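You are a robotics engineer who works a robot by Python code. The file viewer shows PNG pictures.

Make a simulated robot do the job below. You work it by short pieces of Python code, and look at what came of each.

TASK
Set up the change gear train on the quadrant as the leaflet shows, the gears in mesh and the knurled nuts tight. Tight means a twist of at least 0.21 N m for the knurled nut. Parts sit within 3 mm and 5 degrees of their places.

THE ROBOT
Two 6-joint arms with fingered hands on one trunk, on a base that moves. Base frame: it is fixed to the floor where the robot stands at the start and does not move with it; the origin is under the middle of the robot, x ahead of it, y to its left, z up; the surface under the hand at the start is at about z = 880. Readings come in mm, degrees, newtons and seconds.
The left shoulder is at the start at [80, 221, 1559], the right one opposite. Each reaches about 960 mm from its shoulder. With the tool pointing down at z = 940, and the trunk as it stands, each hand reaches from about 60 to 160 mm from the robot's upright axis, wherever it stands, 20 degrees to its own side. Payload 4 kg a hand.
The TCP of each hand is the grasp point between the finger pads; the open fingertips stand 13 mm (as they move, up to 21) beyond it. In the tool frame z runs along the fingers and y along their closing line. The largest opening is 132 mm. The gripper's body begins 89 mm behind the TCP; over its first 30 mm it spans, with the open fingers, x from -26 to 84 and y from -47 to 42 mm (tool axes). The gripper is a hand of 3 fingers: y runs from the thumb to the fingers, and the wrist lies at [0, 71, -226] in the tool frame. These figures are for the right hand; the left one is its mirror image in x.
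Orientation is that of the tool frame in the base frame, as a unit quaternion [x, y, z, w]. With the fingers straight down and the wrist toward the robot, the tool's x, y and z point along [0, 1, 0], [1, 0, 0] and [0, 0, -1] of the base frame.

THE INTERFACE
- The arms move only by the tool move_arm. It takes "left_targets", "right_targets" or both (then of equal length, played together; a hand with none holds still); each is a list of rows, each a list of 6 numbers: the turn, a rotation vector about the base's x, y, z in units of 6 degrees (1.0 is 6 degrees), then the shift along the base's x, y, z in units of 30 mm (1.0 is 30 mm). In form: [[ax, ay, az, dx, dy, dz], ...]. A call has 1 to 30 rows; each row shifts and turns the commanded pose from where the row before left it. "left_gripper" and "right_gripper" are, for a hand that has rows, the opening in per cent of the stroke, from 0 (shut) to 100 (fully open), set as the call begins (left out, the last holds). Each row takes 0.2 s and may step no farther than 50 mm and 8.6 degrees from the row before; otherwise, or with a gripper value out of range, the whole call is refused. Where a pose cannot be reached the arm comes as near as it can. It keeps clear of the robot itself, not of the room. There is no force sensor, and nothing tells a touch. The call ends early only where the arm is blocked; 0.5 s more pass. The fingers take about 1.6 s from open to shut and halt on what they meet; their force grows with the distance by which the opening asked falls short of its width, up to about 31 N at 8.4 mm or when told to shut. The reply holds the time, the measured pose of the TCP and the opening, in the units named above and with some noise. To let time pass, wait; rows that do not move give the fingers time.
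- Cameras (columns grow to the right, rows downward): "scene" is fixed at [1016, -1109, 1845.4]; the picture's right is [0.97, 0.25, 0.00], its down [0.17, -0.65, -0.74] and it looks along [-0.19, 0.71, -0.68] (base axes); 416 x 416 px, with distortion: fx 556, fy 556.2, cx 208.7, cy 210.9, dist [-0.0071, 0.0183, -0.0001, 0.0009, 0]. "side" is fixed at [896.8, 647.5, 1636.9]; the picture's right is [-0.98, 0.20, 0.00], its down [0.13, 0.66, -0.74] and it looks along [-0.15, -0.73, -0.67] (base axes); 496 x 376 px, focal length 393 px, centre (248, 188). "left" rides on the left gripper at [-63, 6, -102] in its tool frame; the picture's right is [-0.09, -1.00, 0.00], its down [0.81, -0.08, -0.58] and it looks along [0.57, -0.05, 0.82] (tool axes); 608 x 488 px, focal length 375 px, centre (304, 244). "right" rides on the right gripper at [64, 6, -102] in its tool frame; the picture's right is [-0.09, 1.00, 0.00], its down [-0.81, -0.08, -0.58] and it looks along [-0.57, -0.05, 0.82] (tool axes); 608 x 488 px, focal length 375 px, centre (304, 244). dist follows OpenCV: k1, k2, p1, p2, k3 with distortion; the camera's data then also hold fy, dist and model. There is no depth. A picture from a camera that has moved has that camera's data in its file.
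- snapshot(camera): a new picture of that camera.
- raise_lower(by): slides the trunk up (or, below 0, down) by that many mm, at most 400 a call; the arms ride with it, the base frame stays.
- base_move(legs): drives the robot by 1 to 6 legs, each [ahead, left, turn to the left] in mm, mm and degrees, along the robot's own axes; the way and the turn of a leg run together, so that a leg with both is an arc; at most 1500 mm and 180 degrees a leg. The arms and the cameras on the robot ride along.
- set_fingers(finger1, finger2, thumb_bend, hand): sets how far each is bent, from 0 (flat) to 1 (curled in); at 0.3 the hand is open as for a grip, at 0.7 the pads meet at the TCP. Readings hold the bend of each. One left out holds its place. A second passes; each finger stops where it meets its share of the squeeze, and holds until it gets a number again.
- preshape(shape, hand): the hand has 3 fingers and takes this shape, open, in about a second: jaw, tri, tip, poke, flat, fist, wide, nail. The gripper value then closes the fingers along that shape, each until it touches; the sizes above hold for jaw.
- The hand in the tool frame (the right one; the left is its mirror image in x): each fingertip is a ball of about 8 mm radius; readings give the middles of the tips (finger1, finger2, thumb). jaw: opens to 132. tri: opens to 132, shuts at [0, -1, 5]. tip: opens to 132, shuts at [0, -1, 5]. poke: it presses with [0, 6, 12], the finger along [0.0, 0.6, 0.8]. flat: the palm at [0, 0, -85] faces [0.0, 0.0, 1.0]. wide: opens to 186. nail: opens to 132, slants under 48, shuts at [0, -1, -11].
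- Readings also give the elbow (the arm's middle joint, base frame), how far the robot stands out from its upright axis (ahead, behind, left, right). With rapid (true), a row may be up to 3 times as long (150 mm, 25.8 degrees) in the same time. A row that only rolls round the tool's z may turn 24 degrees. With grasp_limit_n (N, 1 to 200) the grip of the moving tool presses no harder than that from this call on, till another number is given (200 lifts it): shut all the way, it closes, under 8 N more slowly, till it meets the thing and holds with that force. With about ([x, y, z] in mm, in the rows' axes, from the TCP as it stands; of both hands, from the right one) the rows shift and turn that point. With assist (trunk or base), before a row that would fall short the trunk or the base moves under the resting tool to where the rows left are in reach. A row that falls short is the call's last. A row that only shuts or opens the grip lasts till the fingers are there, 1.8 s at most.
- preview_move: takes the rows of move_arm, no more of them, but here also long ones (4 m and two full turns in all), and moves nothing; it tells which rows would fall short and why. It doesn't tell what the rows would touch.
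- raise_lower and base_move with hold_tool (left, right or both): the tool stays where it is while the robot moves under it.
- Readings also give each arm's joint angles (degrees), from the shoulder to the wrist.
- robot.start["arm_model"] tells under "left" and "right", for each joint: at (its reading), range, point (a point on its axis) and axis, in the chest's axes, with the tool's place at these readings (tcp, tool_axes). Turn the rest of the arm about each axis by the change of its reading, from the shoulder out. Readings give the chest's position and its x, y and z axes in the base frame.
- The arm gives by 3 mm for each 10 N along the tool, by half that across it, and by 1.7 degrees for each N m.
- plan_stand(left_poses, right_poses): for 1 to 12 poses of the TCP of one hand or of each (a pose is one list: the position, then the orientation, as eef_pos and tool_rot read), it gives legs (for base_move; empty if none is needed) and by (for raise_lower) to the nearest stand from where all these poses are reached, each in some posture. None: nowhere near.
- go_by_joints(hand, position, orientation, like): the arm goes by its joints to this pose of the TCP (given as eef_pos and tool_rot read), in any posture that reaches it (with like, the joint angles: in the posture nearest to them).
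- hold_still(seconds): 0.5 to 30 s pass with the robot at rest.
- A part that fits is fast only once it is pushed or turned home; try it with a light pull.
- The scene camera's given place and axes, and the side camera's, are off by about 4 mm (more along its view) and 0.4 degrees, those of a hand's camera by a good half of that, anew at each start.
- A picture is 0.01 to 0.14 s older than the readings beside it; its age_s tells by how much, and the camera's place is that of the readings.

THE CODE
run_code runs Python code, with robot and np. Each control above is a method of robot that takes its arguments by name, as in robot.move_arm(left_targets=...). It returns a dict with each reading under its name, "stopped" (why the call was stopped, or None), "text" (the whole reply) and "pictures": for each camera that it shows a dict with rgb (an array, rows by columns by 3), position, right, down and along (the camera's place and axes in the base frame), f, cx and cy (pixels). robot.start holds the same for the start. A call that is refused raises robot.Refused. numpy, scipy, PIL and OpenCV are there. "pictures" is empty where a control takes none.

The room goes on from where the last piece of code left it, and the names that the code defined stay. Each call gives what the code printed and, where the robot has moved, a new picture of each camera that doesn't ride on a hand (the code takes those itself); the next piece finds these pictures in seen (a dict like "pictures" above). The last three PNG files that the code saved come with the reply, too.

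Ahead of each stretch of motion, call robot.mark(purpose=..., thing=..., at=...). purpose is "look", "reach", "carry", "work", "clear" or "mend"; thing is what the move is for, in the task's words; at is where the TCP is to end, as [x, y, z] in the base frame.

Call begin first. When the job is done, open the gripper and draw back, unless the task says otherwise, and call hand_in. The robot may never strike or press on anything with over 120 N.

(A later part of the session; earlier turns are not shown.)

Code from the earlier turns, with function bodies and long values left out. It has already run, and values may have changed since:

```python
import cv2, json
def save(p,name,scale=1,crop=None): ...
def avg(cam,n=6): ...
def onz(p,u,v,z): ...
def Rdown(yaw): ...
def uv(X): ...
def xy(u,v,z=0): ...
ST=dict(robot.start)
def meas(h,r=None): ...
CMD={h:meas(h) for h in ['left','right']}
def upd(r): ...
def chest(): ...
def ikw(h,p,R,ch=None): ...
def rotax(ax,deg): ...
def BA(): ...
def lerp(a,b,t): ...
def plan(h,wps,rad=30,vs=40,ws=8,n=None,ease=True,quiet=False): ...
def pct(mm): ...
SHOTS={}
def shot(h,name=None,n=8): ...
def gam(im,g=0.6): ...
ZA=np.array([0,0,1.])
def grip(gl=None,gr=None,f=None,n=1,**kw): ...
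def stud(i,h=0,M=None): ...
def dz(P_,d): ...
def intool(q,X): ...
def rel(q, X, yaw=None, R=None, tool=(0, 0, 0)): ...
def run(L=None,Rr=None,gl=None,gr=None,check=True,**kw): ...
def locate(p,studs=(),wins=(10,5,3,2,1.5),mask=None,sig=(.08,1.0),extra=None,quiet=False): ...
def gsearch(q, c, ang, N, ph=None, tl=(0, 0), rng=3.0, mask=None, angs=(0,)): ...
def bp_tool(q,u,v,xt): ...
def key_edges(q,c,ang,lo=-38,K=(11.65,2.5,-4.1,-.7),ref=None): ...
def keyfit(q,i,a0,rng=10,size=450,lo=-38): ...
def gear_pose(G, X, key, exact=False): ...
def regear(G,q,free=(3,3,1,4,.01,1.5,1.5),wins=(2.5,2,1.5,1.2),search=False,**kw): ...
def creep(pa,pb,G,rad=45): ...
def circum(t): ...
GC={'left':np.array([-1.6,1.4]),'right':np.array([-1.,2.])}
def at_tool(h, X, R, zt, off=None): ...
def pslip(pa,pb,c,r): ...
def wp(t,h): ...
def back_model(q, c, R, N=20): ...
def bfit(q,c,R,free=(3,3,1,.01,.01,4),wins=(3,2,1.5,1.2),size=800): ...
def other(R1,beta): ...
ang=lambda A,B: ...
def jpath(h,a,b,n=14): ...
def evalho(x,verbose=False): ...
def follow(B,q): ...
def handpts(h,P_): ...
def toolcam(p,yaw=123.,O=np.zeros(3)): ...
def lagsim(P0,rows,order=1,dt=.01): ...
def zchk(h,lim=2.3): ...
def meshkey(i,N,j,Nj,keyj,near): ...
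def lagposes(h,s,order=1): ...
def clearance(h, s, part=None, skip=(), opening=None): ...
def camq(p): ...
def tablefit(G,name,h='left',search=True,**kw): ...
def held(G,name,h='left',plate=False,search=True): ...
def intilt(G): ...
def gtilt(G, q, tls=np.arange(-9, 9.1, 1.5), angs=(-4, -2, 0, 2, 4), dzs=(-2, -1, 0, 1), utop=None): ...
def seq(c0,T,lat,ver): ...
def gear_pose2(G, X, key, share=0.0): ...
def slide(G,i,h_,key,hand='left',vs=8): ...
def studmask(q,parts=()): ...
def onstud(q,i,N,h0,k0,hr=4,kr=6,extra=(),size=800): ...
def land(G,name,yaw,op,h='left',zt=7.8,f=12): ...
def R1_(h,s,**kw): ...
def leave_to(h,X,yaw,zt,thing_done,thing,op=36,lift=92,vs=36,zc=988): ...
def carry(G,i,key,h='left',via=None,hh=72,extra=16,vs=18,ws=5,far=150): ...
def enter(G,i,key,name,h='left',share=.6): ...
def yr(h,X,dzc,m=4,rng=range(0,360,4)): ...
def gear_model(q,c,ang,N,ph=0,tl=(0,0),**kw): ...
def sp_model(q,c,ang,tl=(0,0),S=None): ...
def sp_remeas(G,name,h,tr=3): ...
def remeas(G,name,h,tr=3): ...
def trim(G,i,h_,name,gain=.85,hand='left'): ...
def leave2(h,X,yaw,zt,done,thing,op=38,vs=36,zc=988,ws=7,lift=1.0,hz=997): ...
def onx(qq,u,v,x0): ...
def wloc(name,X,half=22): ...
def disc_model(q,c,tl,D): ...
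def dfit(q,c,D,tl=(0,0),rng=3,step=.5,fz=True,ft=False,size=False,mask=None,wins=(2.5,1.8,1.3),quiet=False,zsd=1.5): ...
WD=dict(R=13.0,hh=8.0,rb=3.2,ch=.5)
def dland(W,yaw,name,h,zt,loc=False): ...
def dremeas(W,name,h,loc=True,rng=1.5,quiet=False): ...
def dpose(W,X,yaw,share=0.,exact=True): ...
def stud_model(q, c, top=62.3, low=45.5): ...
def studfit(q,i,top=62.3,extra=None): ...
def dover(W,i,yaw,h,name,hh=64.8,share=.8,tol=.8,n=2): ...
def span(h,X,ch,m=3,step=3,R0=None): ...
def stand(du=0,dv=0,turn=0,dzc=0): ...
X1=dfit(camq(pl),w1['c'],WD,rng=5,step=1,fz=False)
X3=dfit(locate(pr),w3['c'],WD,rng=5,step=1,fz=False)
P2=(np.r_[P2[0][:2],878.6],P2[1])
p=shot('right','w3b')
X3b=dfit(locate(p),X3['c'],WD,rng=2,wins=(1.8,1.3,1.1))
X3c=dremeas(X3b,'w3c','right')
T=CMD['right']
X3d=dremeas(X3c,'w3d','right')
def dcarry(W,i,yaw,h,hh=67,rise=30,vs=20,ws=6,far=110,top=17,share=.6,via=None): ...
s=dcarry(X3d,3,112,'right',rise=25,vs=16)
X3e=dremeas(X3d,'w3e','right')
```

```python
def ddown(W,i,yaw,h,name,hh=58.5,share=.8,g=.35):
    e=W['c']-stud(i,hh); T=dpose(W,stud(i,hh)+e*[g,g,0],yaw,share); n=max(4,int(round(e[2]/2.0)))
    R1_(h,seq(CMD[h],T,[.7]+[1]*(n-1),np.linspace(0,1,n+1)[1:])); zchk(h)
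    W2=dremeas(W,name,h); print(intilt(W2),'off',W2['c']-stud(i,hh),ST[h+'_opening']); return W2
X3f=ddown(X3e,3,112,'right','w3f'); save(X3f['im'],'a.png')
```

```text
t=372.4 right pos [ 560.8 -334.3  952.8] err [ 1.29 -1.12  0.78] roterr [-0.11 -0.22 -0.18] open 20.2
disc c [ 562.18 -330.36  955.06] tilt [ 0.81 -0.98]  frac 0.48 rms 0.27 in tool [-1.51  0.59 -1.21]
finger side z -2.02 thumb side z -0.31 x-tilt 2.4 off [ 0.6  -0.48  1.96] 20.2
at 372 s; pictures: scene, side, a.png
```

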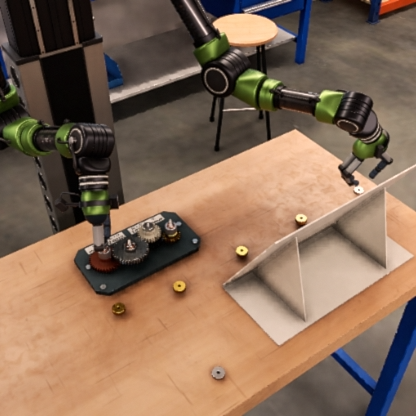

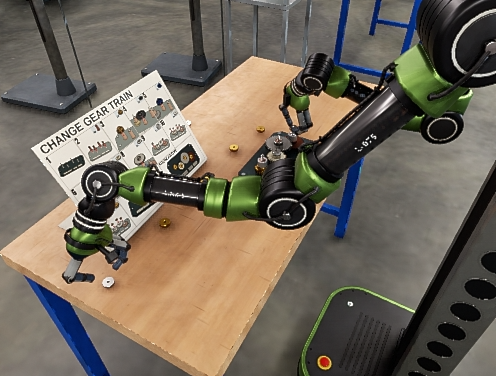

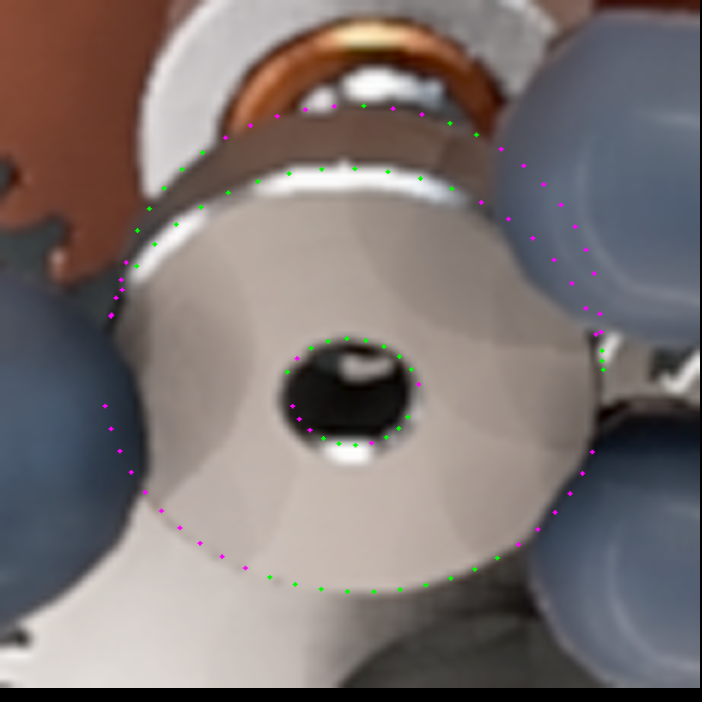

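```python
c0_=CMD['right']; d=np.array([-.6,.9,0])
run(None,[(c0_[0]+d+[0,0,-.5],c0_[1]),(c0_[0]+d+[0,0,-2],c0_[1]),(c0_[0]+d+[0,0,-3.5],c0_[1])]); zchk('right')
X3g=dremeas(X3f,'w3g','right'); print(intilt(X3g),'off',X3g['c']-stud(3,0),ST['right_opening']); save(X3g['im'],'a.png')
```

```text
t=373.5 right pos [ 559.6 -331.8  947.1] err [ 0.69  0.48 -1.42] roterr [-0.13 -0.11 -0.18] open 20.4
disc c [ 561.53 -329.59  948.93] tilt [ 0.79 -1.73]  frac 0.53 rms 0.26 in tool [-1.45  0.32 -1.12]
finger side z -1.83 thumb side z -0.34 x-tilt 3.1 off [-0.05  0.28 54.32] 20.4
at 373 s; pictures: scene, side, a.png
```

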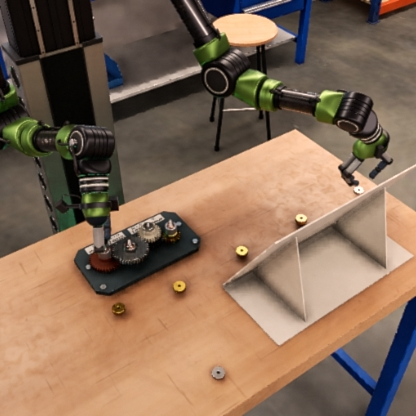

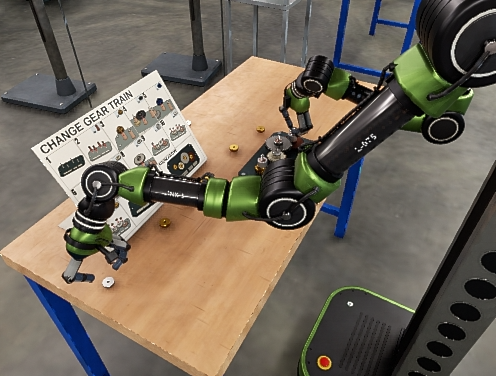

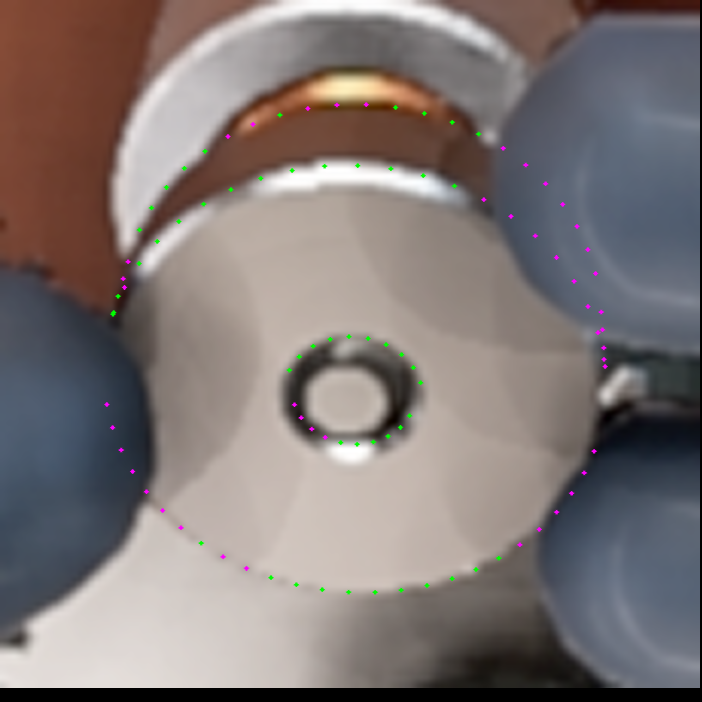

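```python
P2=rel(X1['q'],X1['c'],215,tool=(GC['left'][0],1.5,-1.2)); print(P2[0])
sL=seq(CMD['left'],P2,[.6,1,1,1,1,1],[.2,.52,.76,.9,.97,1])
sR=[dz(CMD['right'],-9.3*t) for t in (.15,.38,.62,.82,.95,1)]
run(sL,sR)
X3h=dremeas(X3g,'w3h','right'); print('off',X3h['c']-stud(3,0),ST['right_opening'])
p=shot('left','w1b'); X1b=dfit(camq(p),X1['c'],WD,rng=2,wins=(1.8,1.3,1.1)); save(np.hstack([X3h['im'],X1b['im']]),'a.png')
```

```text
[1106.57   85.68  879.7 ]
t=374.9 left pos [1106.1   85.3  877.9] err [-0.47 -0.38 -1.8 ] roterr [0.   0.   0.13] open 37.4
t=374.9 right pos [ 559.2 -330.   939.8] err [0.29 2.28 0.58] roterr [-0.11 -0.22 -0.29] open 20.3
disc c [ 562.07 -329.41  940.3 ] tilt [ 0.34 -1.97]  frac 0.56 rms 0.30 in tool [-2.14 -0.58 -0.52]
off [ 0.49  0.46 45.7 ] 20.3
disc c [1105.75   84.6   879.07] tilt [0. 0.]  frac 0.83 rms 0.27 in tool [-0.38  1.8  -0.67]
at 375 s; pictures: scene, side, a.png
```

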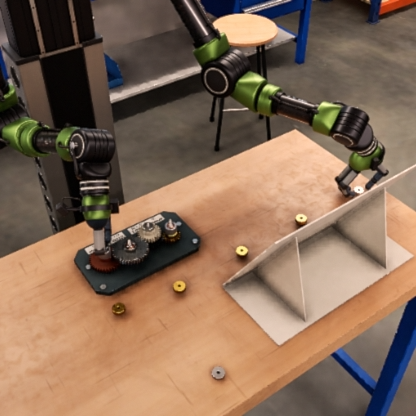

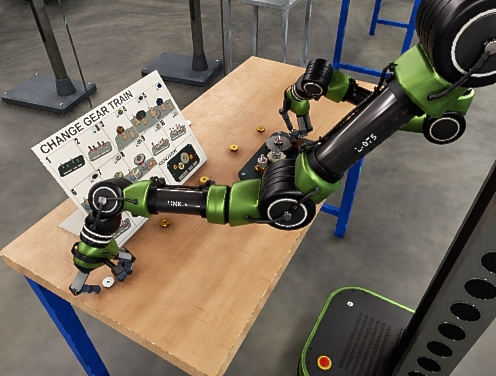

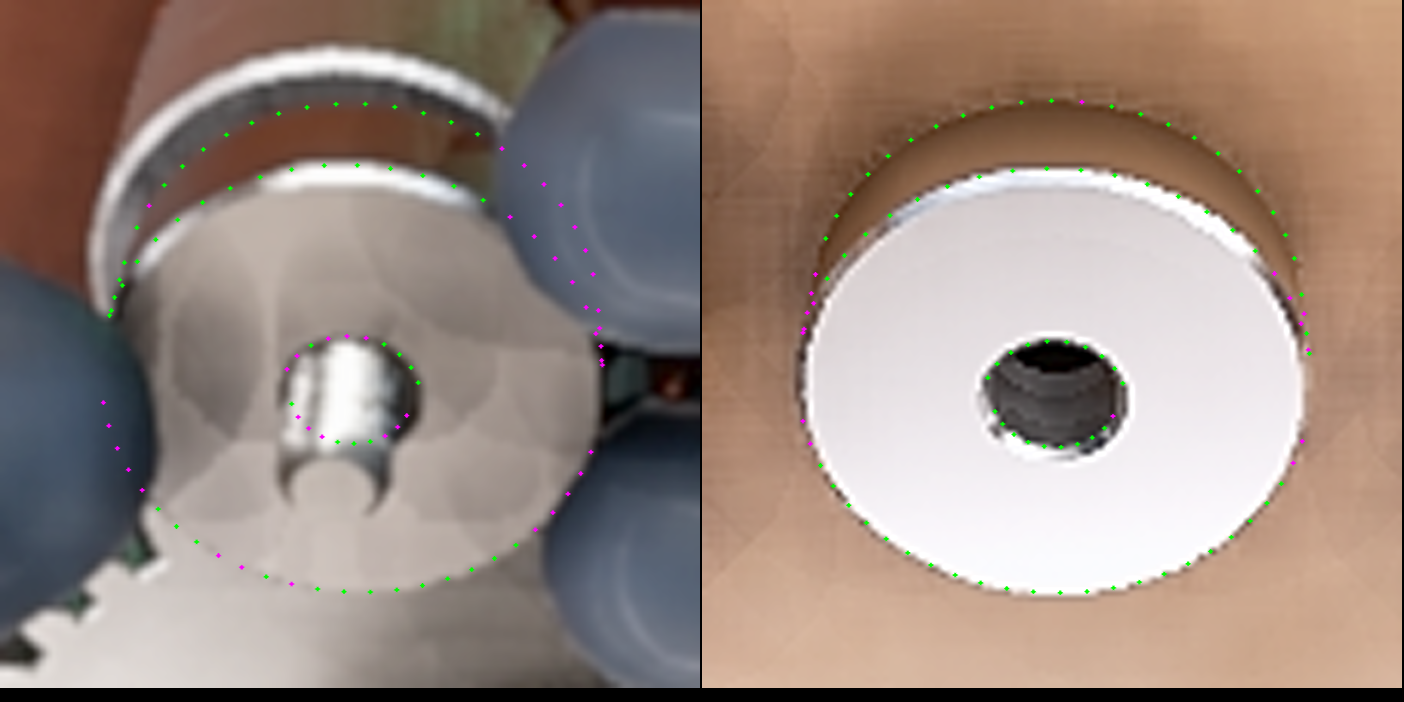

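```python
robot.mark(purpose='reach',thing='third washer (the right hand lets go of the second)',at=[float(v) for v in CMD['left'][0]-[0,0,1.6]])
run([dz(CMD['left'],-1.6)],[CMD['right']],gr=pct(38)); print(ST['right_opening'])
grip(gl=0,f=6); print(circum(ST['left_fingertips']),ST['left_opening'])
X1c=dremeas(X1b,'w1c','left',loc=False); print(intilt(X1c)); save(X1c['im'],'a.png')
w2=np.array([879.9,-539.0,879.])
for du,dv,turn,dzc in [(0,0,25,0),(0,0,35,0),(0,0,25,-100),(0,0,35,-100),(0,0,15,-200),(0,60,0,-100),(0,100,0,0),(0,120,0,0),(0,100,0,-100),(0,140,0,0),(60,100,0,0),(0,60,15,0),(0,60,15,-100)]:
    ch=stand(du,dv,turn,dzc); print((du,dv,turn,dzc),'w2',span('right',w2,ch),span('right',w2+[0,0,45],ch),'s2',span('right',stud(2,45),ch),span('right',stud(2,90),ch))
```

```text
t=375.8 left pos [1105.7   85.1  877.9] err [-0.87 -0.58 -0.2 ] roterr [ 0.15 -0.21 -0.03] open 37.9
t=375.8 right pos [ 558.6 -331.2  938.2] err [-0.31  1.08 -1.02] roterr [-0.11 -0.22 -0.18] open 32.9
32.9
t=377.1 left pos [1107.1   85.7  877. ] err [ 0.53  0.02 -1.1 ] roterr [ 0.15 -0.21  0.08] open 19.1
left tips [[-12.1, 16.3, -11.5], [11.1, 17.0, -10.6], [-0.3, -18.2, -12.5]] [0.71, 0.7, 0.48]
[-0.   1.7 10.9] 19.1
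disc c [1105.25   84.46  879.9 ] tilt [-0.28 -0.06]  frac 0.63 rms 0.20 in tool [-0.58  1.29 -1.4 ]
finger side z -1.43 thumb side z -1.36 x-tilt -0.3
(0, 0, 25, 0) w2 (150, 171, 21) (90, 135, 45) s2 (159, 237, 78) (72, 138, 66)
(0, 0, 35, 0) w2 (84, 132, 48) (63, 132, 69) s2 (153, 231, 78) (69, 135, 66)
(0, 0, 25, -100) w2 (72, 135, 63) (57, 132, 75) s2 (84, 138, 54) (99, 135, 36)
(0, 0, 35, -100) w2 (45, 132, 87) (153, 252, 99) s2 (81, 132, 51) (96, 105, 9)
(0, 0, 15, -200) w2 (75, 135, 60) (69, 135, 66) s2 (123, 135, 12) (0, 0, 0)
(0, 60, 0, -100) w2 (102, 138, 36) (87, 138, 51) s2 (90, 144, 54) (102, 141, 39)
(0, 100, 0, 0) w2 (111, 141, 30) (156, 210, 54) s2 (168, 246, 78) (81, 147, 66)
(0, 120, 0, 0) w2 (156, 207, 51) (72, 138, 66) s2 (75, 150, 75) (84, 150, 66)
(0, 100, 0, -100) w2 (69, 138, 69) (57, 138, 81) s2 (93, 147, 54) (108, 144, 36)
(0, 140, 0, 0) w2 (75, 141, 66) (159, 243, 84) s2 (75, 150, 75) (84, 150, 66)
(60, 100, 0, 0) w2 (99, 135, 36) (78, 135, 57) s2 (63, 138, 75) (72, 138, 66)
(0, 60, 15, 0) w2 (90, 138, 48) (72, 138, 66) s2 (69, 144, 75) (78, 144, 66)
(0, 60, 15, -100) w2 (51, 135, 84) (156, 255, 99) s2 (90, 141, 51) (105, 123, 18)
at 377 s; pictures: scene, side, a.png
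```

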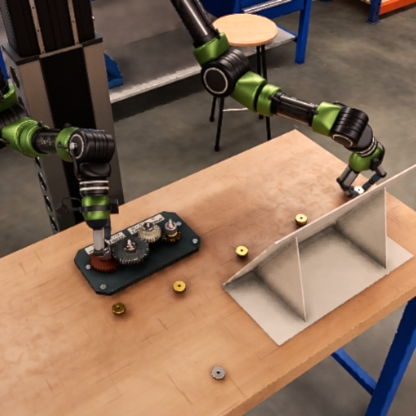

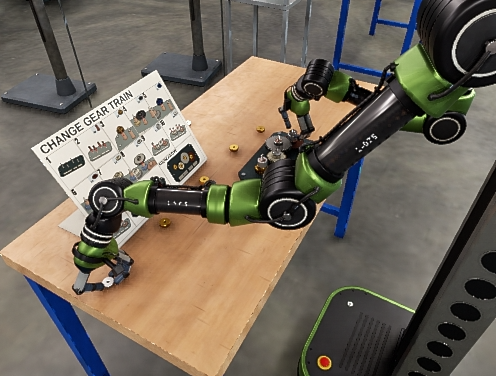

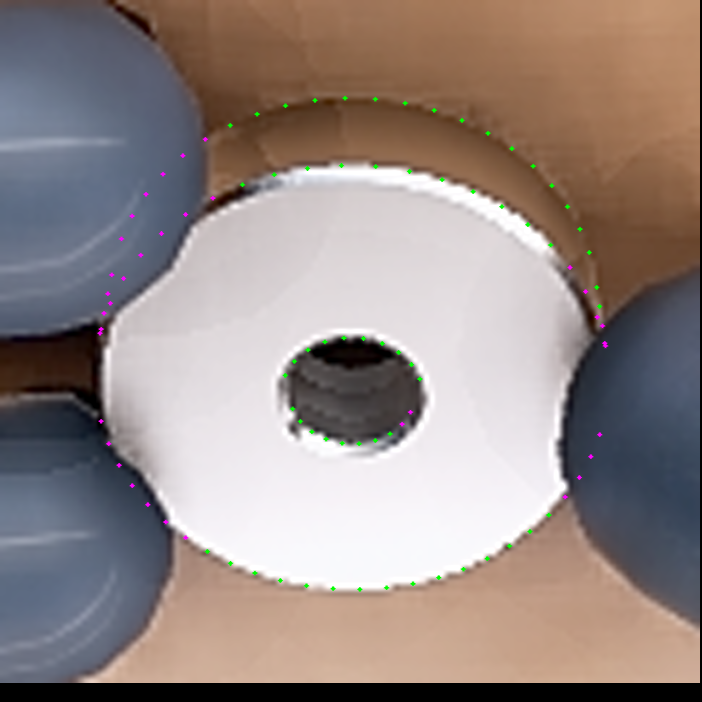

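```python
robot.mark(purpose='carry',thing='third washer onto the spindle',at=[float(v) for v in stud(0,45)])
c0_=CMD['left']; hov=dpose(X1c,stud(0,68),136,0,exact=False)
m1=lerp(c0_,hov,.5); via=[dz(c0_,30),(np.r_[m1[0][:2],c0_[0][2]+34],m1[1])]
def dcarry(W,i,yaw,h,hh=67,rise=30,vs=20,ws=6,far=110,top=17,share=.6,via=None):
    hov=dpose(W,stud(i,hh),yaw,share,exact=(via is None)); c0=CMD[h]; d=np.linalg.norm(hov[0][:2]-c0[0][:2]); t=max(.15,1-far/d)
    mid=lerp(c0,hov,t); mid=(np.r_[mid[0][:2],hov[0][2]+top],mid[1]); v=[dz(c0,rise)] if via is None else via
    s=plan(h,v+[mid,dz(hov,top),hov],rad=[15]+[40]*(len(v)-1)+[35,12],vs=vs,ws=ws)
    b=intool(W['q'],W['c']); assert clearance(h,s,part=(14,b[2],3),skip=(i,))>4
    return s
sL=dcarry(X1c,0,136,'left',hh=70,vs=27,via=via,share=0,top=18)
sL=[dz(c0_,3)]+sL
wait=(xy(60,800,995),Rdown(112))
sR=plan('right',[(np.r_[CMD['right'][0][:2],1000],CMD['right'][1]),wait],rad=[22],vs=26,ws=6); print(clearance('right',sR))
print(len(sL),np.round([np.linalg.norm(b[0]-a[0]) for a,b in zip([c0_]+sL,sL)]))
sRp=sR+[sR[-1]]*(len(sL)-len(sR))
print(min(np.linalg.norm(handpts('left',a)[:,None]-handpts('right',b)[None],axis=2).min() for a,b in zip(sL,sRp)))
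```

```text
left rows 24 min margin 18.6 max joint step 6.6
left clearance {'tips': np.float64(13.7), 'part': np.float64(10.1)}
right rows 11 min margin 22.2 max joint step 4.8
right clearance {'tips': np.float64(14.4)}
14.4
25 [ 3. 10. 23. 27. 27. 27. 27. 27. 27. 27. 27. 26. 26. 27. 27. 27. 27. 26. 26. 26. 27. 27. 16.  9.  3.]
116.2508693719182
at 377 s; pictures: none, as the robot has not moved
```

```python
def dcarry2(W,i,yaw,h,low=None,**kw):
    c0=CMD[h]; pre=[dz(c0,2.5),dz(c0,8),dz(c0,15)]; CMD[h]=pre[-1]
    try:
        hov=dpose(W,stud(i,70),yaw,0,exact=False); via=[dz(c0,34)]
        if low: m1=lerp(c0,hov,low); via.append((np.r_[m1[0][:2],c0[0][2]+36],m1[1]))
        s=dcarry(W,i,yaw,h,via=via,**kw)
    finally: CMD[h]=c0
    print(len(pre+s),np.round([np.linalg.norm(b[0]-a[0]) for a,b in zip([c0]+pre+s,pre+s)])); return pre+s
sL=dcarry2(X1c,0,136,'left',low=.5,hh=70,vs=25,share=0,top=18)
wait=(xy(35,815,995),Rdown(112))
sR=plan('right',[(np.r_[CMD['right'][0][:2],1000],CMD['right'][1]),wait],rad=[22],vs=26,ws=6); assert clearance('right',sR)>8 and len(sL)<=30
run(sL,sR)
X1d=dremeas(X1c,'w1d','left'); print(intilt(X1d),X1d['c']-stud(0,67),ST['left_opening']); save(X1d['im'],'a.png'); save(X1d['q'],'b.png',1.5)
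```

```text
left rows 25 min margin 18.6 max joint step 6.0
left clearance {'tips': np.float64(13.7), 'part': np.float64(10.2)}
28 [ 2.  6.  7. 12. 23. 25. 25. 25. 25. 25. 25. 25. 25. 25. 25. 25. 25. 25. 25. 25. 25. 25. 25. 25. 25. 15.  9.  3.]
right rows 12 min margin 19.9 max joint step 4.8
right clearance {'tips': np.float64(14.4)}
t=384.1 left pos [ 682.6 -221.   960.3] err [-0.99  0.24 -2.91] roterr [0.36 0.03 0.05] open 19.1
t=384.1 right pos [ 644.7 -497.   993.9] err [-2.12  0.06 -1.1 ] roterr [-0.34 -0.07 -0.21] open 37.8
disc c [ 682.89 -220.71  962.  ] tilt [0.14 0.24]  frac 0.64 rms 0.23 in tool [-0.73  1.47 -0.94]
finger side z -1.03 thumb side z -0.84 x-tilt -0.1 [-1.37  0.22  0.4 ] 19.1
at 384 s; pictures: scene, side, a.png, b.png
```

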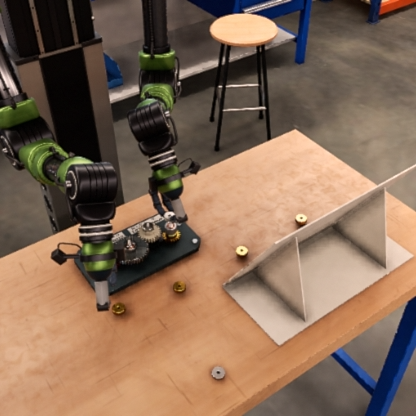

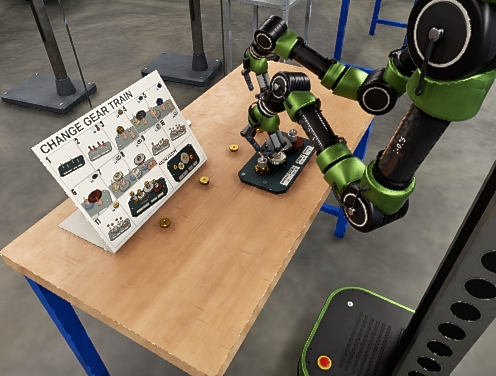

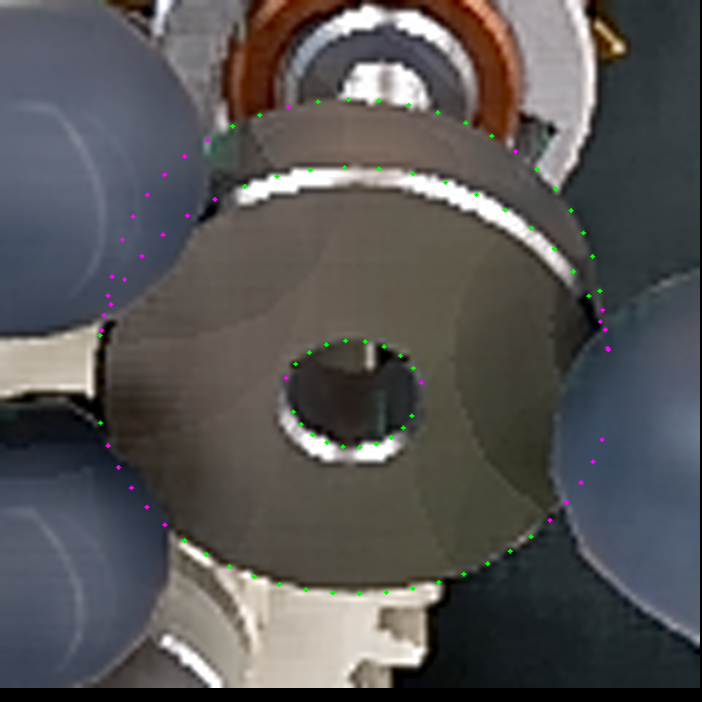

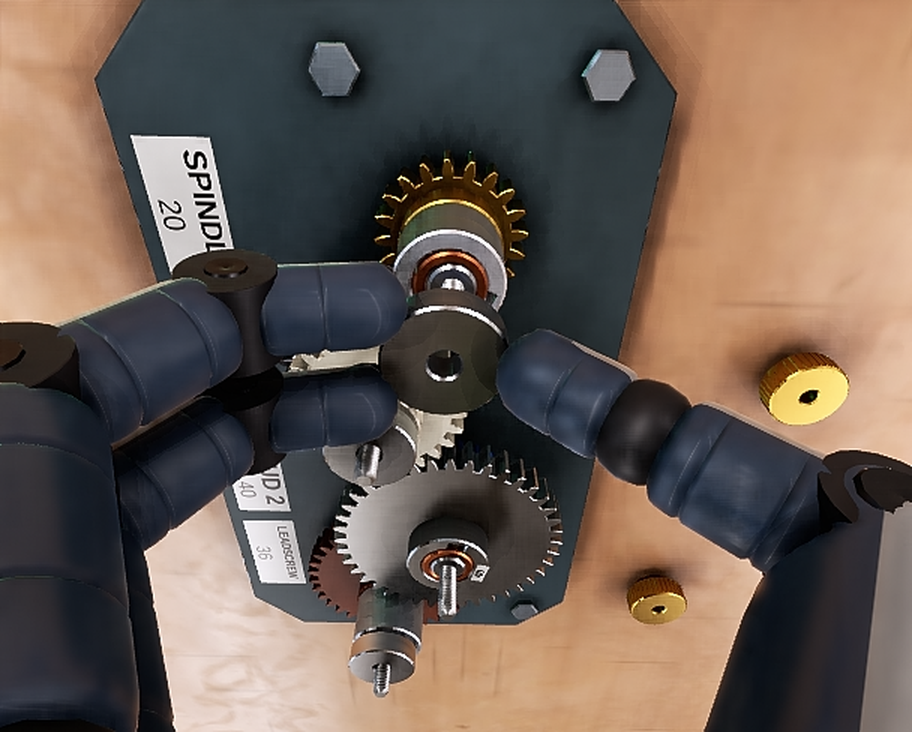

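```python
e=X1d['c']-stud(0,64.2); T=dpose(X1d,stud(0,64.2)+e*[.3,.3,0],136,0); run(seq(CMD['left'],T,[.7,1],[.5,1]))
X1e=dremeas(X1d,'w1e','left'); e=X1e['c']-stud(0,0); print(intilt(X1e),'off',e,ST['left_opening'])
if np.hypot(*e[:2])<.9 and ST['left_opening']>15:
    X1f=ddown(X1e,0,136,'left','w1f',hh=57,g=.5); save(X1f['im'],'a.png')
else: save(X1e['im'],'a.png')
```

```text
t=384.9 left pos [ 683.  -219.9  958.7] err [-1.55  1.49 -1.31] roterr [0.36 0.03 0.05] open 18.2
disc c [ 684.05 -220.73  959.79] tilt [3.71 2.75]  frac 0.64 rms 0.25 in tool [-0.78  1.52 -0.29]
finger side z -1.80 thumb side z 1.38 x-tilt 0.8 off [-0.22  0.2  65.19] 18.2
t=386.3 left pos [ 684.6 -221.8  949.9] err [-0.07 -0.3  -2.02] roterr [ 0.14 -0.24  0.23] open 0.2
disc c [ 684.51 -220.49  946.45] tilt [1.62 0.44]  frac 0.17 rms 0.21 in tool [-0.95  1.76  4.23]
finger side z 2.54 thumb side z 6.09 x-tilt 1.5 off [ 0.25  0.44 -5.15] 0.2
at 386 s; pictures: scene, side, a.png
```

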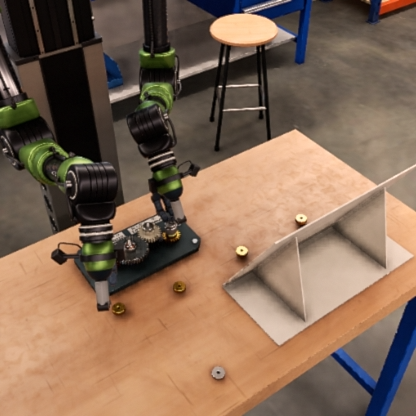

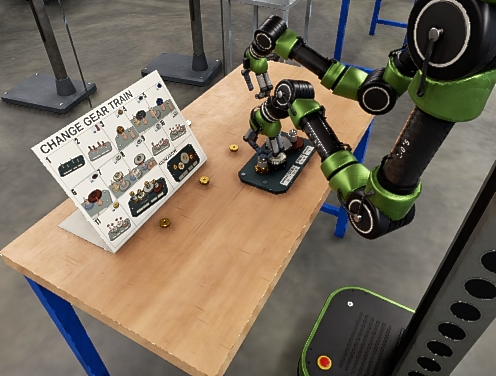

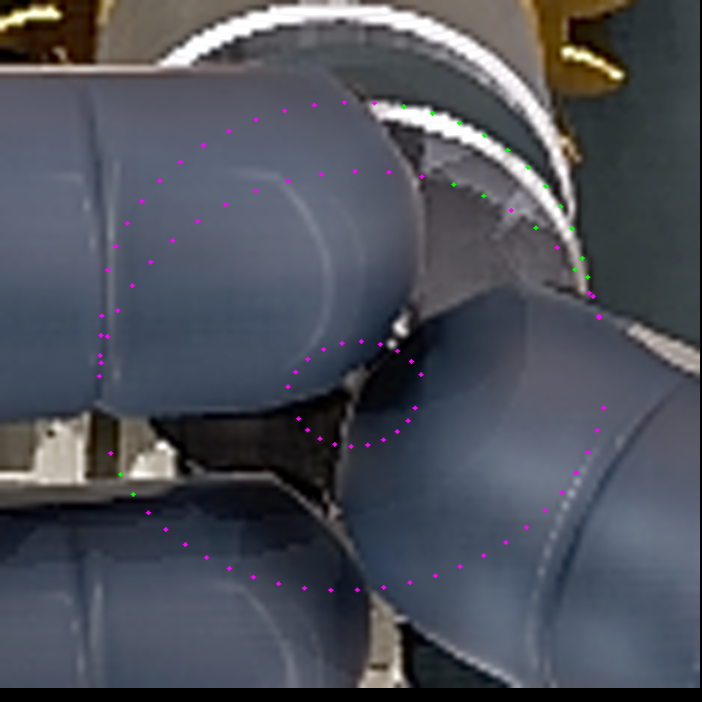

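```python
robot.mark(purpose='clear',thing='third washer',at=[float(v) for v in CMD['left'][0]+[0,0,50]])
run([dz(CMD['left'],1.0)],gl=pct(38))
q=locate(shot('left','w1g'),quiet=True)
Wd=dfit(q,stud(0,44.6),WD,rng=1,ft=True,wins=(2,1.5,1.2)); print(Wd['c']-stud(0,0)); save(Wd['im'],'a.png'); save(q,'b.png',1.5)
for i in (1,3):
    Wd=dfit(q,stud(i,44.6),WD,rng=1,wins=(2,1.5,1.2)); print(i,Wd['c']-stud(i,0))
```

```text
t=387.2 left pos [ 685.3 -220.   950.5] err [ 0.63  1.5  -2.42] roterr [ 0.1  -0.14  0.23] open 36.9
disc c [ 684.26 -220.93  938.84] tilt [0.27 0.01]  frac 0.71 rms 0.31 in tool [ 0.08  1.66 12.28]
[-0.   -0.   44.24]
disc c [ 637.04 -243.33  938.71] tilt [0. 0.]  frac 0.81 rms 0.28 in tool [49.01 20.03 11.76]
1 [ 0.14 -0.36 44.11]
disc c [ 561.96 -329.    939.38] tilt [0. 0.]  frac 0.85 rms 0.28 in tool [162.79  14.48  12.66]
3 [ 0.38  0.87 44.77]
at 387 s; pictures: scene, side, a.png, b.png
```

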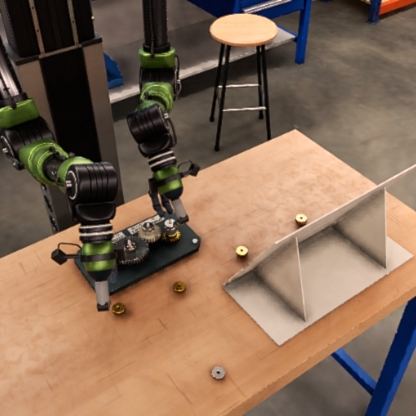

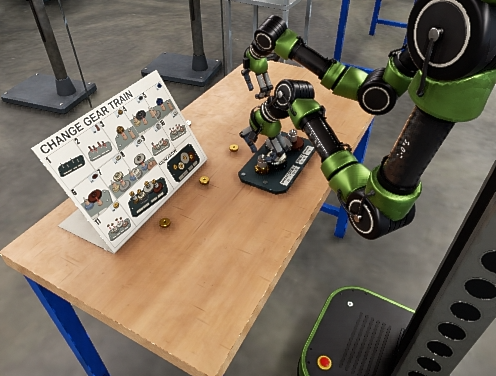

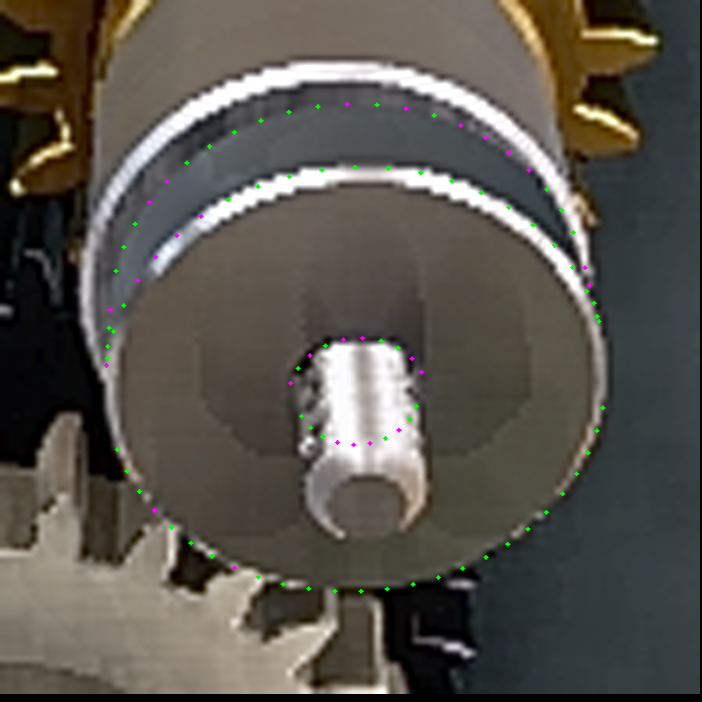

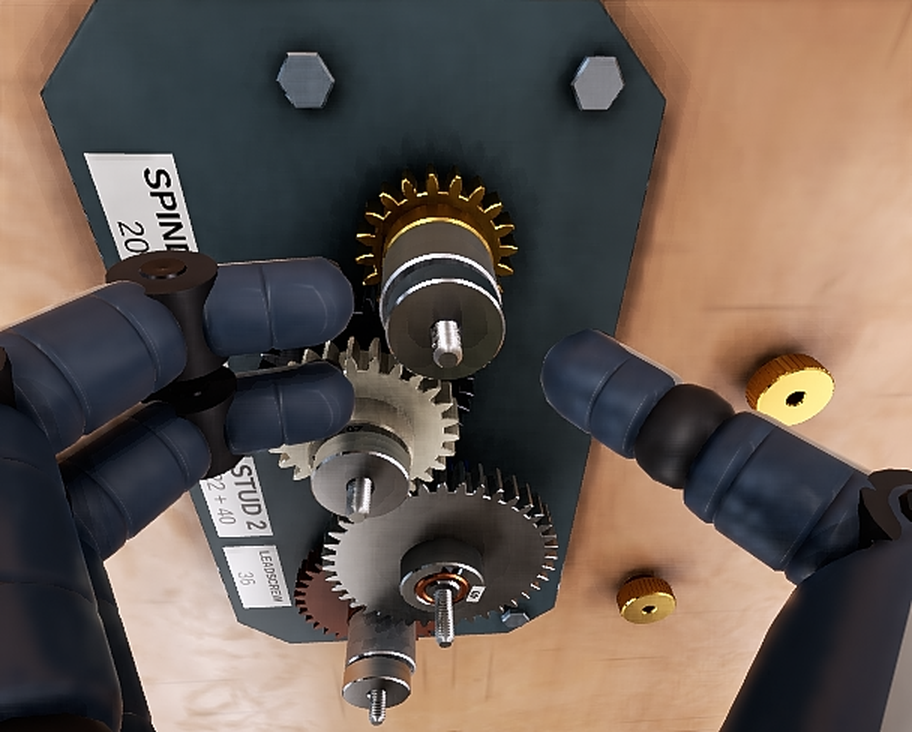

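```python
ps=avg('side',8); pc=avg('scene',8)
save(gam(ps['rgb'],.7),'a.png',3,crop=(230,60,496,376)); save(gam(pc['rgb'],.7),'b.png',2)
save(gam(SHOTS['w3a']['rgb'],.6),'c.png',2,crop=(270,0,608,260))
for nm,(u_,v_) in dict(foot=(340,235),legtop=(362,140)).items(): print(nm,uv(onz(ps,u_,v_,0)),uv(onz(ps,u_,v_,840)))
for u_,v_ in ((384,95),(222,375),(300,240),(249,57),(0,255)): print('table',uv(onz(ps,u_,v_,880)))
```

```text
foot [-424.59  511.4 ] [343.65 387.93]
legtop [-1367.13   666.32] [-115.21  463.34]
table [-394.35  466.12]
table [820.76 463.84]
table [444.19 464.79]
table [-450.97 1096.42]
table [ 835.51 1083.69]
at 387 s; pictures: a.png, b.png, c.png
```

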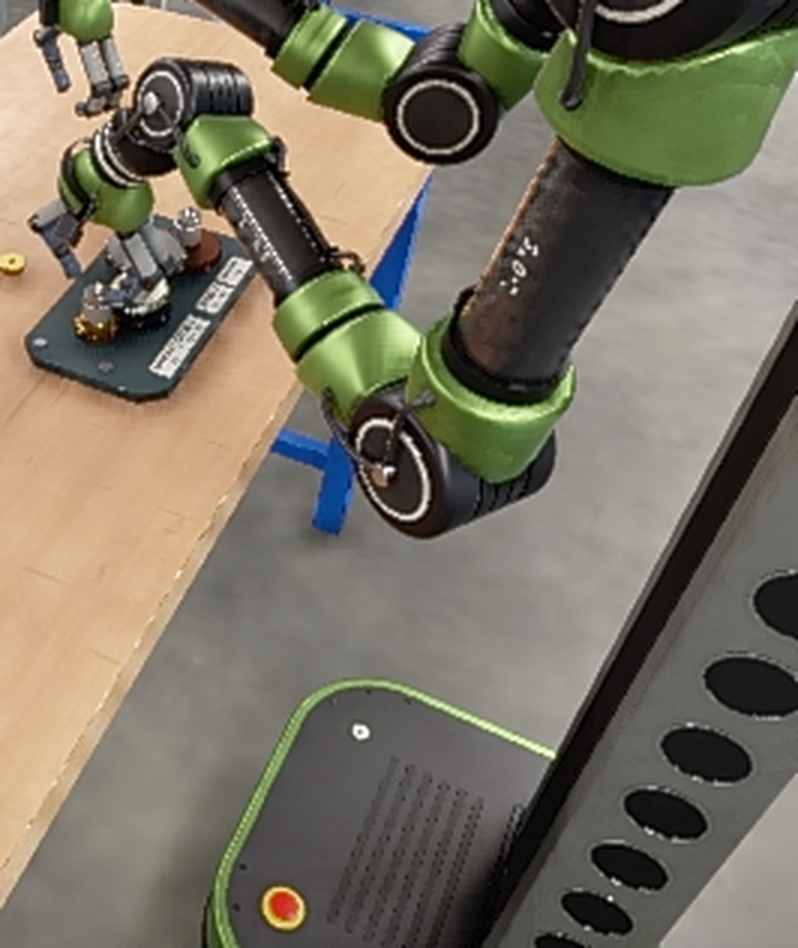

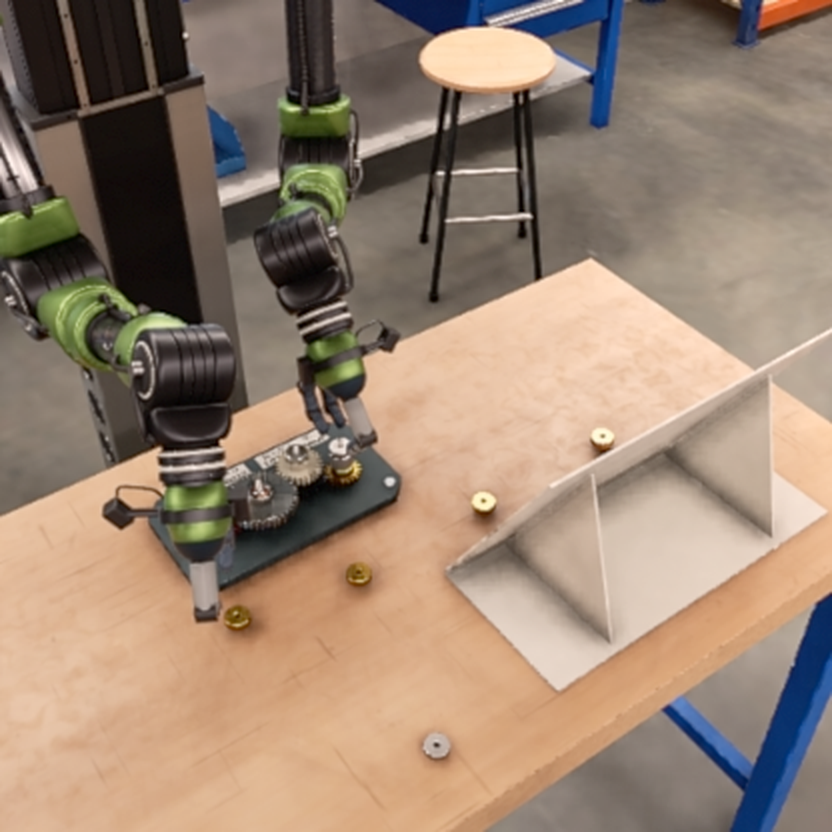

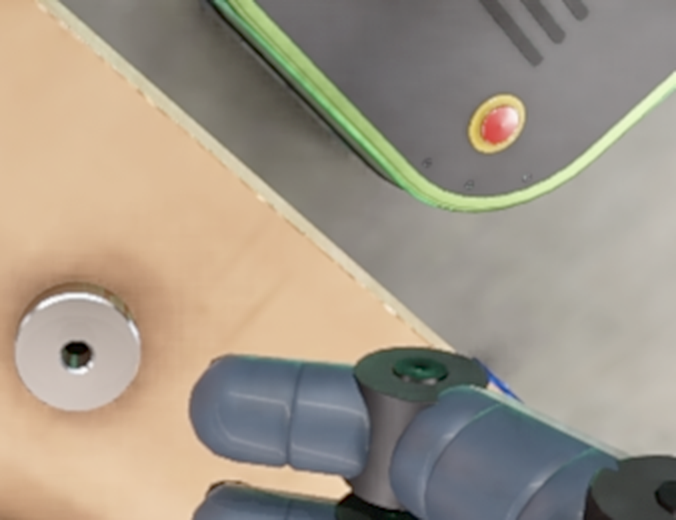

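```python
def ray_u(p,u_,v_,uu):
    a=p['position']; b=onz(p,u_,v_,0); ua,ub=uv(a)[0],uv(b)[0]; X=a+(b-a)*(uu-ua)/(ub-ua); return np.round(uv(X)),round(X[2])
for px in ((380.5,376),(415,311),(496,160)): print([ray_u(ps,*px,uu) for uu in(400,275,150)])
def Rp(y,al): R=Rdown(y); return rotax(R[:,0],-al)@R
print(Rp(0,10)[:,2])
def span2(h,X,ch,al,m=3,step=4):
    ys=np.arange(0,360,step); ok=np.array([ikw(h,np.array(X,float),Rp(y,al),ch)[1]>m for y in ys])
    k=np.argmin(ok); o=np.roll(ok,-k); best=(0,0,0); i=0
    while i<len(o):
        if o[i]:
            j=i
            while j+1<len(o) and o[j+1]: j+=1
            if (j-i)*step>best[2]: best=(int(ys[(i+k)%len(ys)]),int(ys[(j+k)%len(ys)]),(j-i)*step)
            i=j
        i+=1
    return best
c,C=chest(); sh=c+C@[74,-221,0]
for al in (3,5,7,10):
    for z in (962,972): print(al,z,[(r,span2('right',np.r_[(sh+C[:,0]*r)[:2],z],stand(dzc=130),al)[2]) for r in range(430,580,15)])
```

```text
[(array([400., 152.]), 341), (array([275., 130.]), 100), (array([150., 108.]), -141)]
[(array([400., 152.]), 733), (array([275., 130.]), 565), (array([150., 108.]), 397)]
[(array([400., 152.]), 1221), (array([275., 130.]), 1143), (array([150., 108.]), 1066)]
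[ 0.17  0.   -0.98]
3 962 [(430, 112), (445, 116), (460, 116), (475, 120), (490, 124), (505, 132), (520, 148), (535, 340), (550, 136), (565, 112)]
3 972 [(430, 108), (445, 112), (460, 112), (475, 116), (490, 120), (505, 124), (520, 136), (535, 340), (550, 152), (565, 120)]
5 962 [(430, 112), (445, 116), (460, 120), (475, 124), (490, 128), (505, 136), (520, 148), (535, 340), (550, 340), (565, 124)]
5 972 [(430, 112), (445, 112), (460, 116), (475, 120), (490, 120), (505, 128), (520, 136), (535, 156), (550, 340), (565, 136)]
7 962 [(430, 116), (445, 120), (460, 120), (475, 124), (490, 132), (505, 136), (520, 152), (535, 340), (550, 340), (565, 140)]
7 972 [(430, 112), (445, 116), (460, 116), (475, 120), (490, 124), (505, 128), (520, 136), (535, 156), (550, 340), (565, 340)]
10 962 [(430, 120), (445, 124), (460, 128), (475, 132), (490, 136), (505, 144), (520, 156), (535, 340), (550, 340), (565, 340)]
10 972 [(430, 116), (445, 120), (460, 120), (475, 124), (490, 128), (505, 136), (520, 144), (535, 160), (550, 340), (565, 340)]
at 387 s; pictures: none, as the robot has not moved
```

```python
lw=(xy(470,600,1000),Rdown(170))
robot.mark(purpose='clear',thing='third washer',at=[float(v) for v in lw[0]])
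sL=plan('left',[(np.r_[CMD['left'][0][:2],1003],CMD['left'][1]),lw],rad=[22],vs=36,ws=7); assert clearance('left',sL)>8
run(sL)
```

```text
left rows 10 min margin 16.2 max joint step 5.3
left clearance {'tips': np.float64(15.0)}
t=389.7 left pos [759.6 -23.4 999. ] err [-2.14  2.23 -1.  ] roterr [ 0.   -0.    0.02] open 37.1
at 390 s; pictures: scene, side
```

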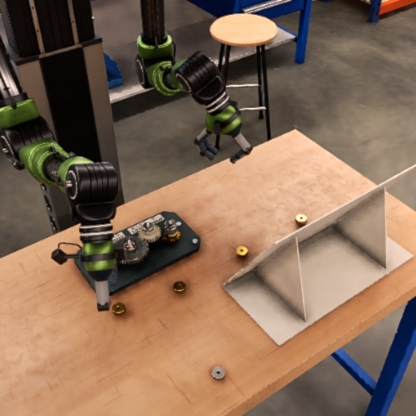

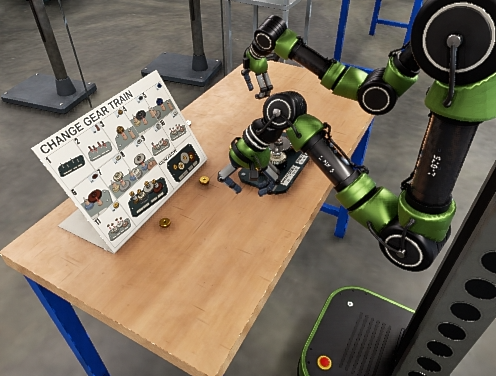

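```python
def body2(fn,**kw):
    old={h:(CMD[h][0].copy(),CMD[h][1].copy()) for h in CMD}; b0=np.array(ST['robot x, y, heading'],float); z0=ST['chest position'][2]
    r=fn(**kw); upd(r); b1=np.array(ST['robot x, y, heading'],float); Rz=rotax(ZA,b1[2]-b0[2])
    for h in CMD:
        CMD[h]=(np.r_[b1[:2],ST['chest position'][2]-z0]+Rz@(old[h][0]-np.r_[b0[:2],0]),Rz@old[h][1]); print(h,'meas-cmd',meas(h)[0]-CMD[h][0])
    print(r['stopped'],'t',r['time_s'],r['robot x, y, heading'],r['chest position'],r['trunk travel left (down, up)'])
    return r
PR=at_tool('right',np.r_[879.9,-539.0,879.3],Rdown(112),45)
robot.mark(purpose='reach',thing='fourth washer',at=[float(v) for v in PR[0]])
r=body2(robot.base_move,legs=[[140,0,0]])
print(span('right',PR[0],chest()),span('right',np.r_[879.9,-539.0,878],chest()))
sR=plan('right',[(np.r_[PR[0][:2],965],PR[1]),PR],rad=[35],vs=30,ws=7); run(None,sR)
pr=shot('right','w2a'); X2=dfit(camq(pr),[879.9,-539.0,879.3],WD,rng=7,step=1,fz=False); save(X2['im'],'a.png'); save(pr,'b.png',1.5)
```

```text
left meas-cmd [-3.15  2.04 -0.5 ]
right meas-cmd [-1.16  1.27 -1.1 ]
None t 391.6 [417.2, 6.0, -41.2] [421.4, 4.4, 1456.7] [-710.0, 130.0]
(54, 138, 84) (75, 141, 66)
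right rows 8 min margin 21.6 max joint step 6.9
t=394.4 right pos [ 876.5 -539.5  926.9] err [-3.72  2.53  1.3 ] roterr [-0.2  -0.16  0.01] open 37.8
disc c [ 882.28 -537.35  879.3 ] tilt [0. 0.]  frac 0.82 rms 0.34 in tool [-4.1  -0.1  49.52]
at 394 s; pictures: scene, side, a.png, b.png
```

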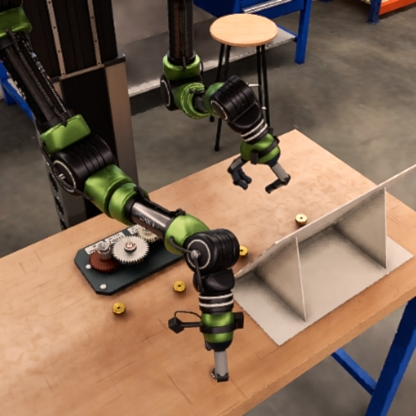

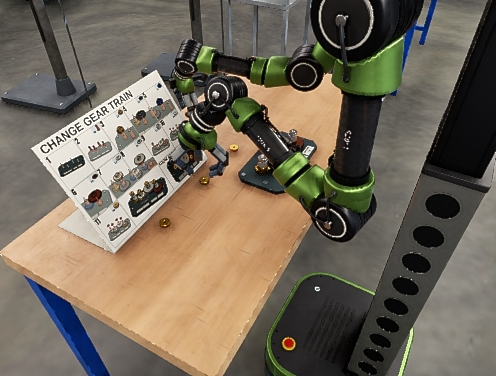

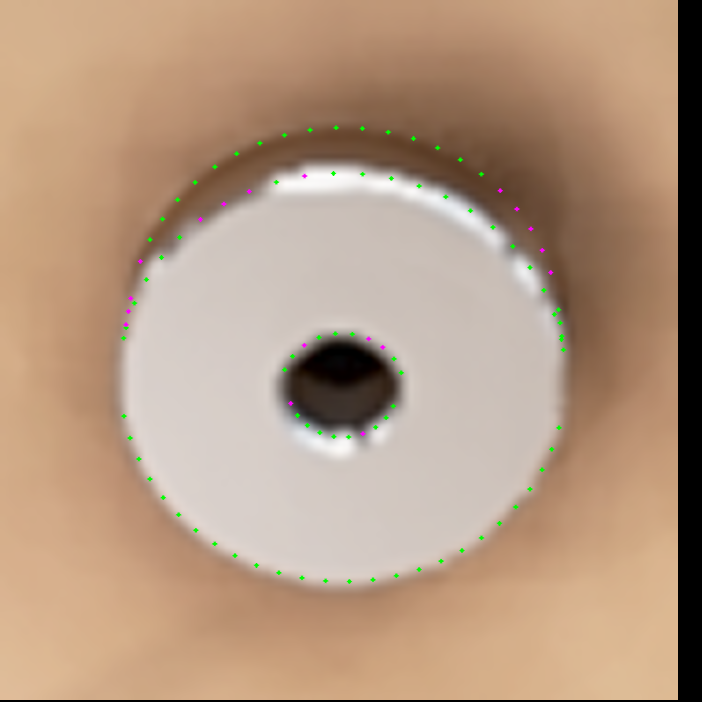

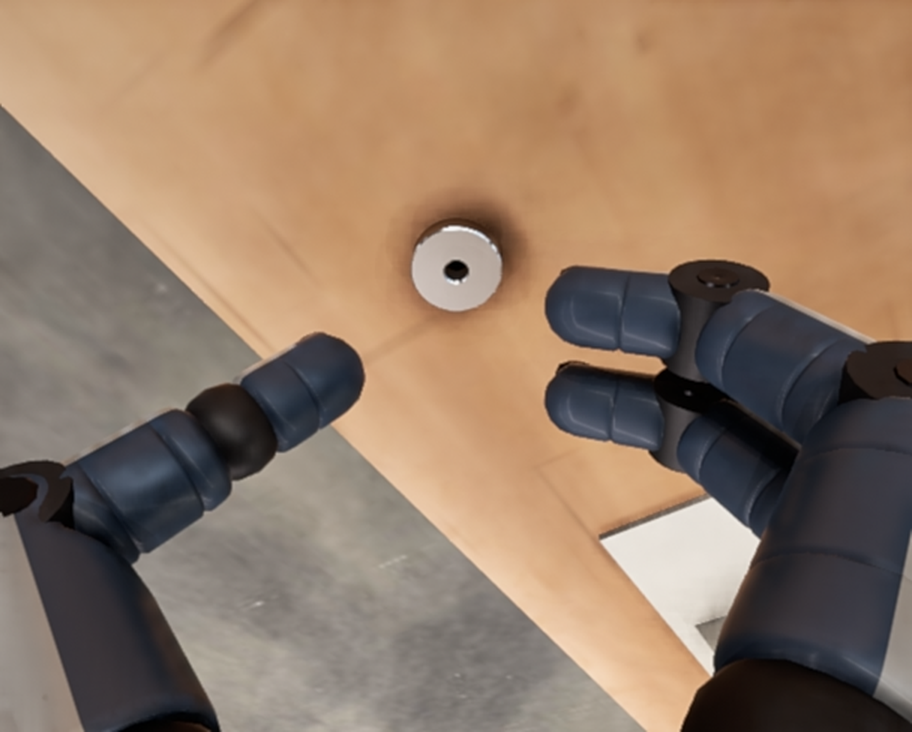

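```python
P2=rel(X2['q'],X2['c'],112,tool=(GC['right'][0],1.3,0.4)); print(P2[0])
run(None,seq(CMD['right'],P2,[.6,1,1,1,1,1],[.2,.52,.76,.9,.97,1]))
p=shot('right','w2b'); X2b=dfit(camq(p),X2['c'],WD,rng=3,wins=(1.8,1.3,1.1),zsd=2); print(ST['right_fingertips']); save(X2b['im'],'a.png')
save(np.hstack([cv2.resize(SHOTS[n_]['rgb'][170:300,200:400],None,fx=3,fy=3,interpolation=cv2.INTER_CUBIC) for n_ in('w3b','w2b')]),'b.png')
```

```text
[ 883.62 -542.16  876.48]
t=396.0 right pos [ 881.  -539.5  877.9] err [-2.62  2.66  1.42] roterr [-0.34 -0.07  0.01] open 38.1
disc c [ 881.42 -537.52  880.46] tilt [0. 0.]  frac 0.84 rms 0.27 in tool [ 0.35  0.54 -0.84]
[[11.5, 27.4, -12.9], [-11.0, 27.7, -11.4], [1.0, -27.2, -12.5]]
at 396 s; pictures: scene, side, a.png, b.png
```

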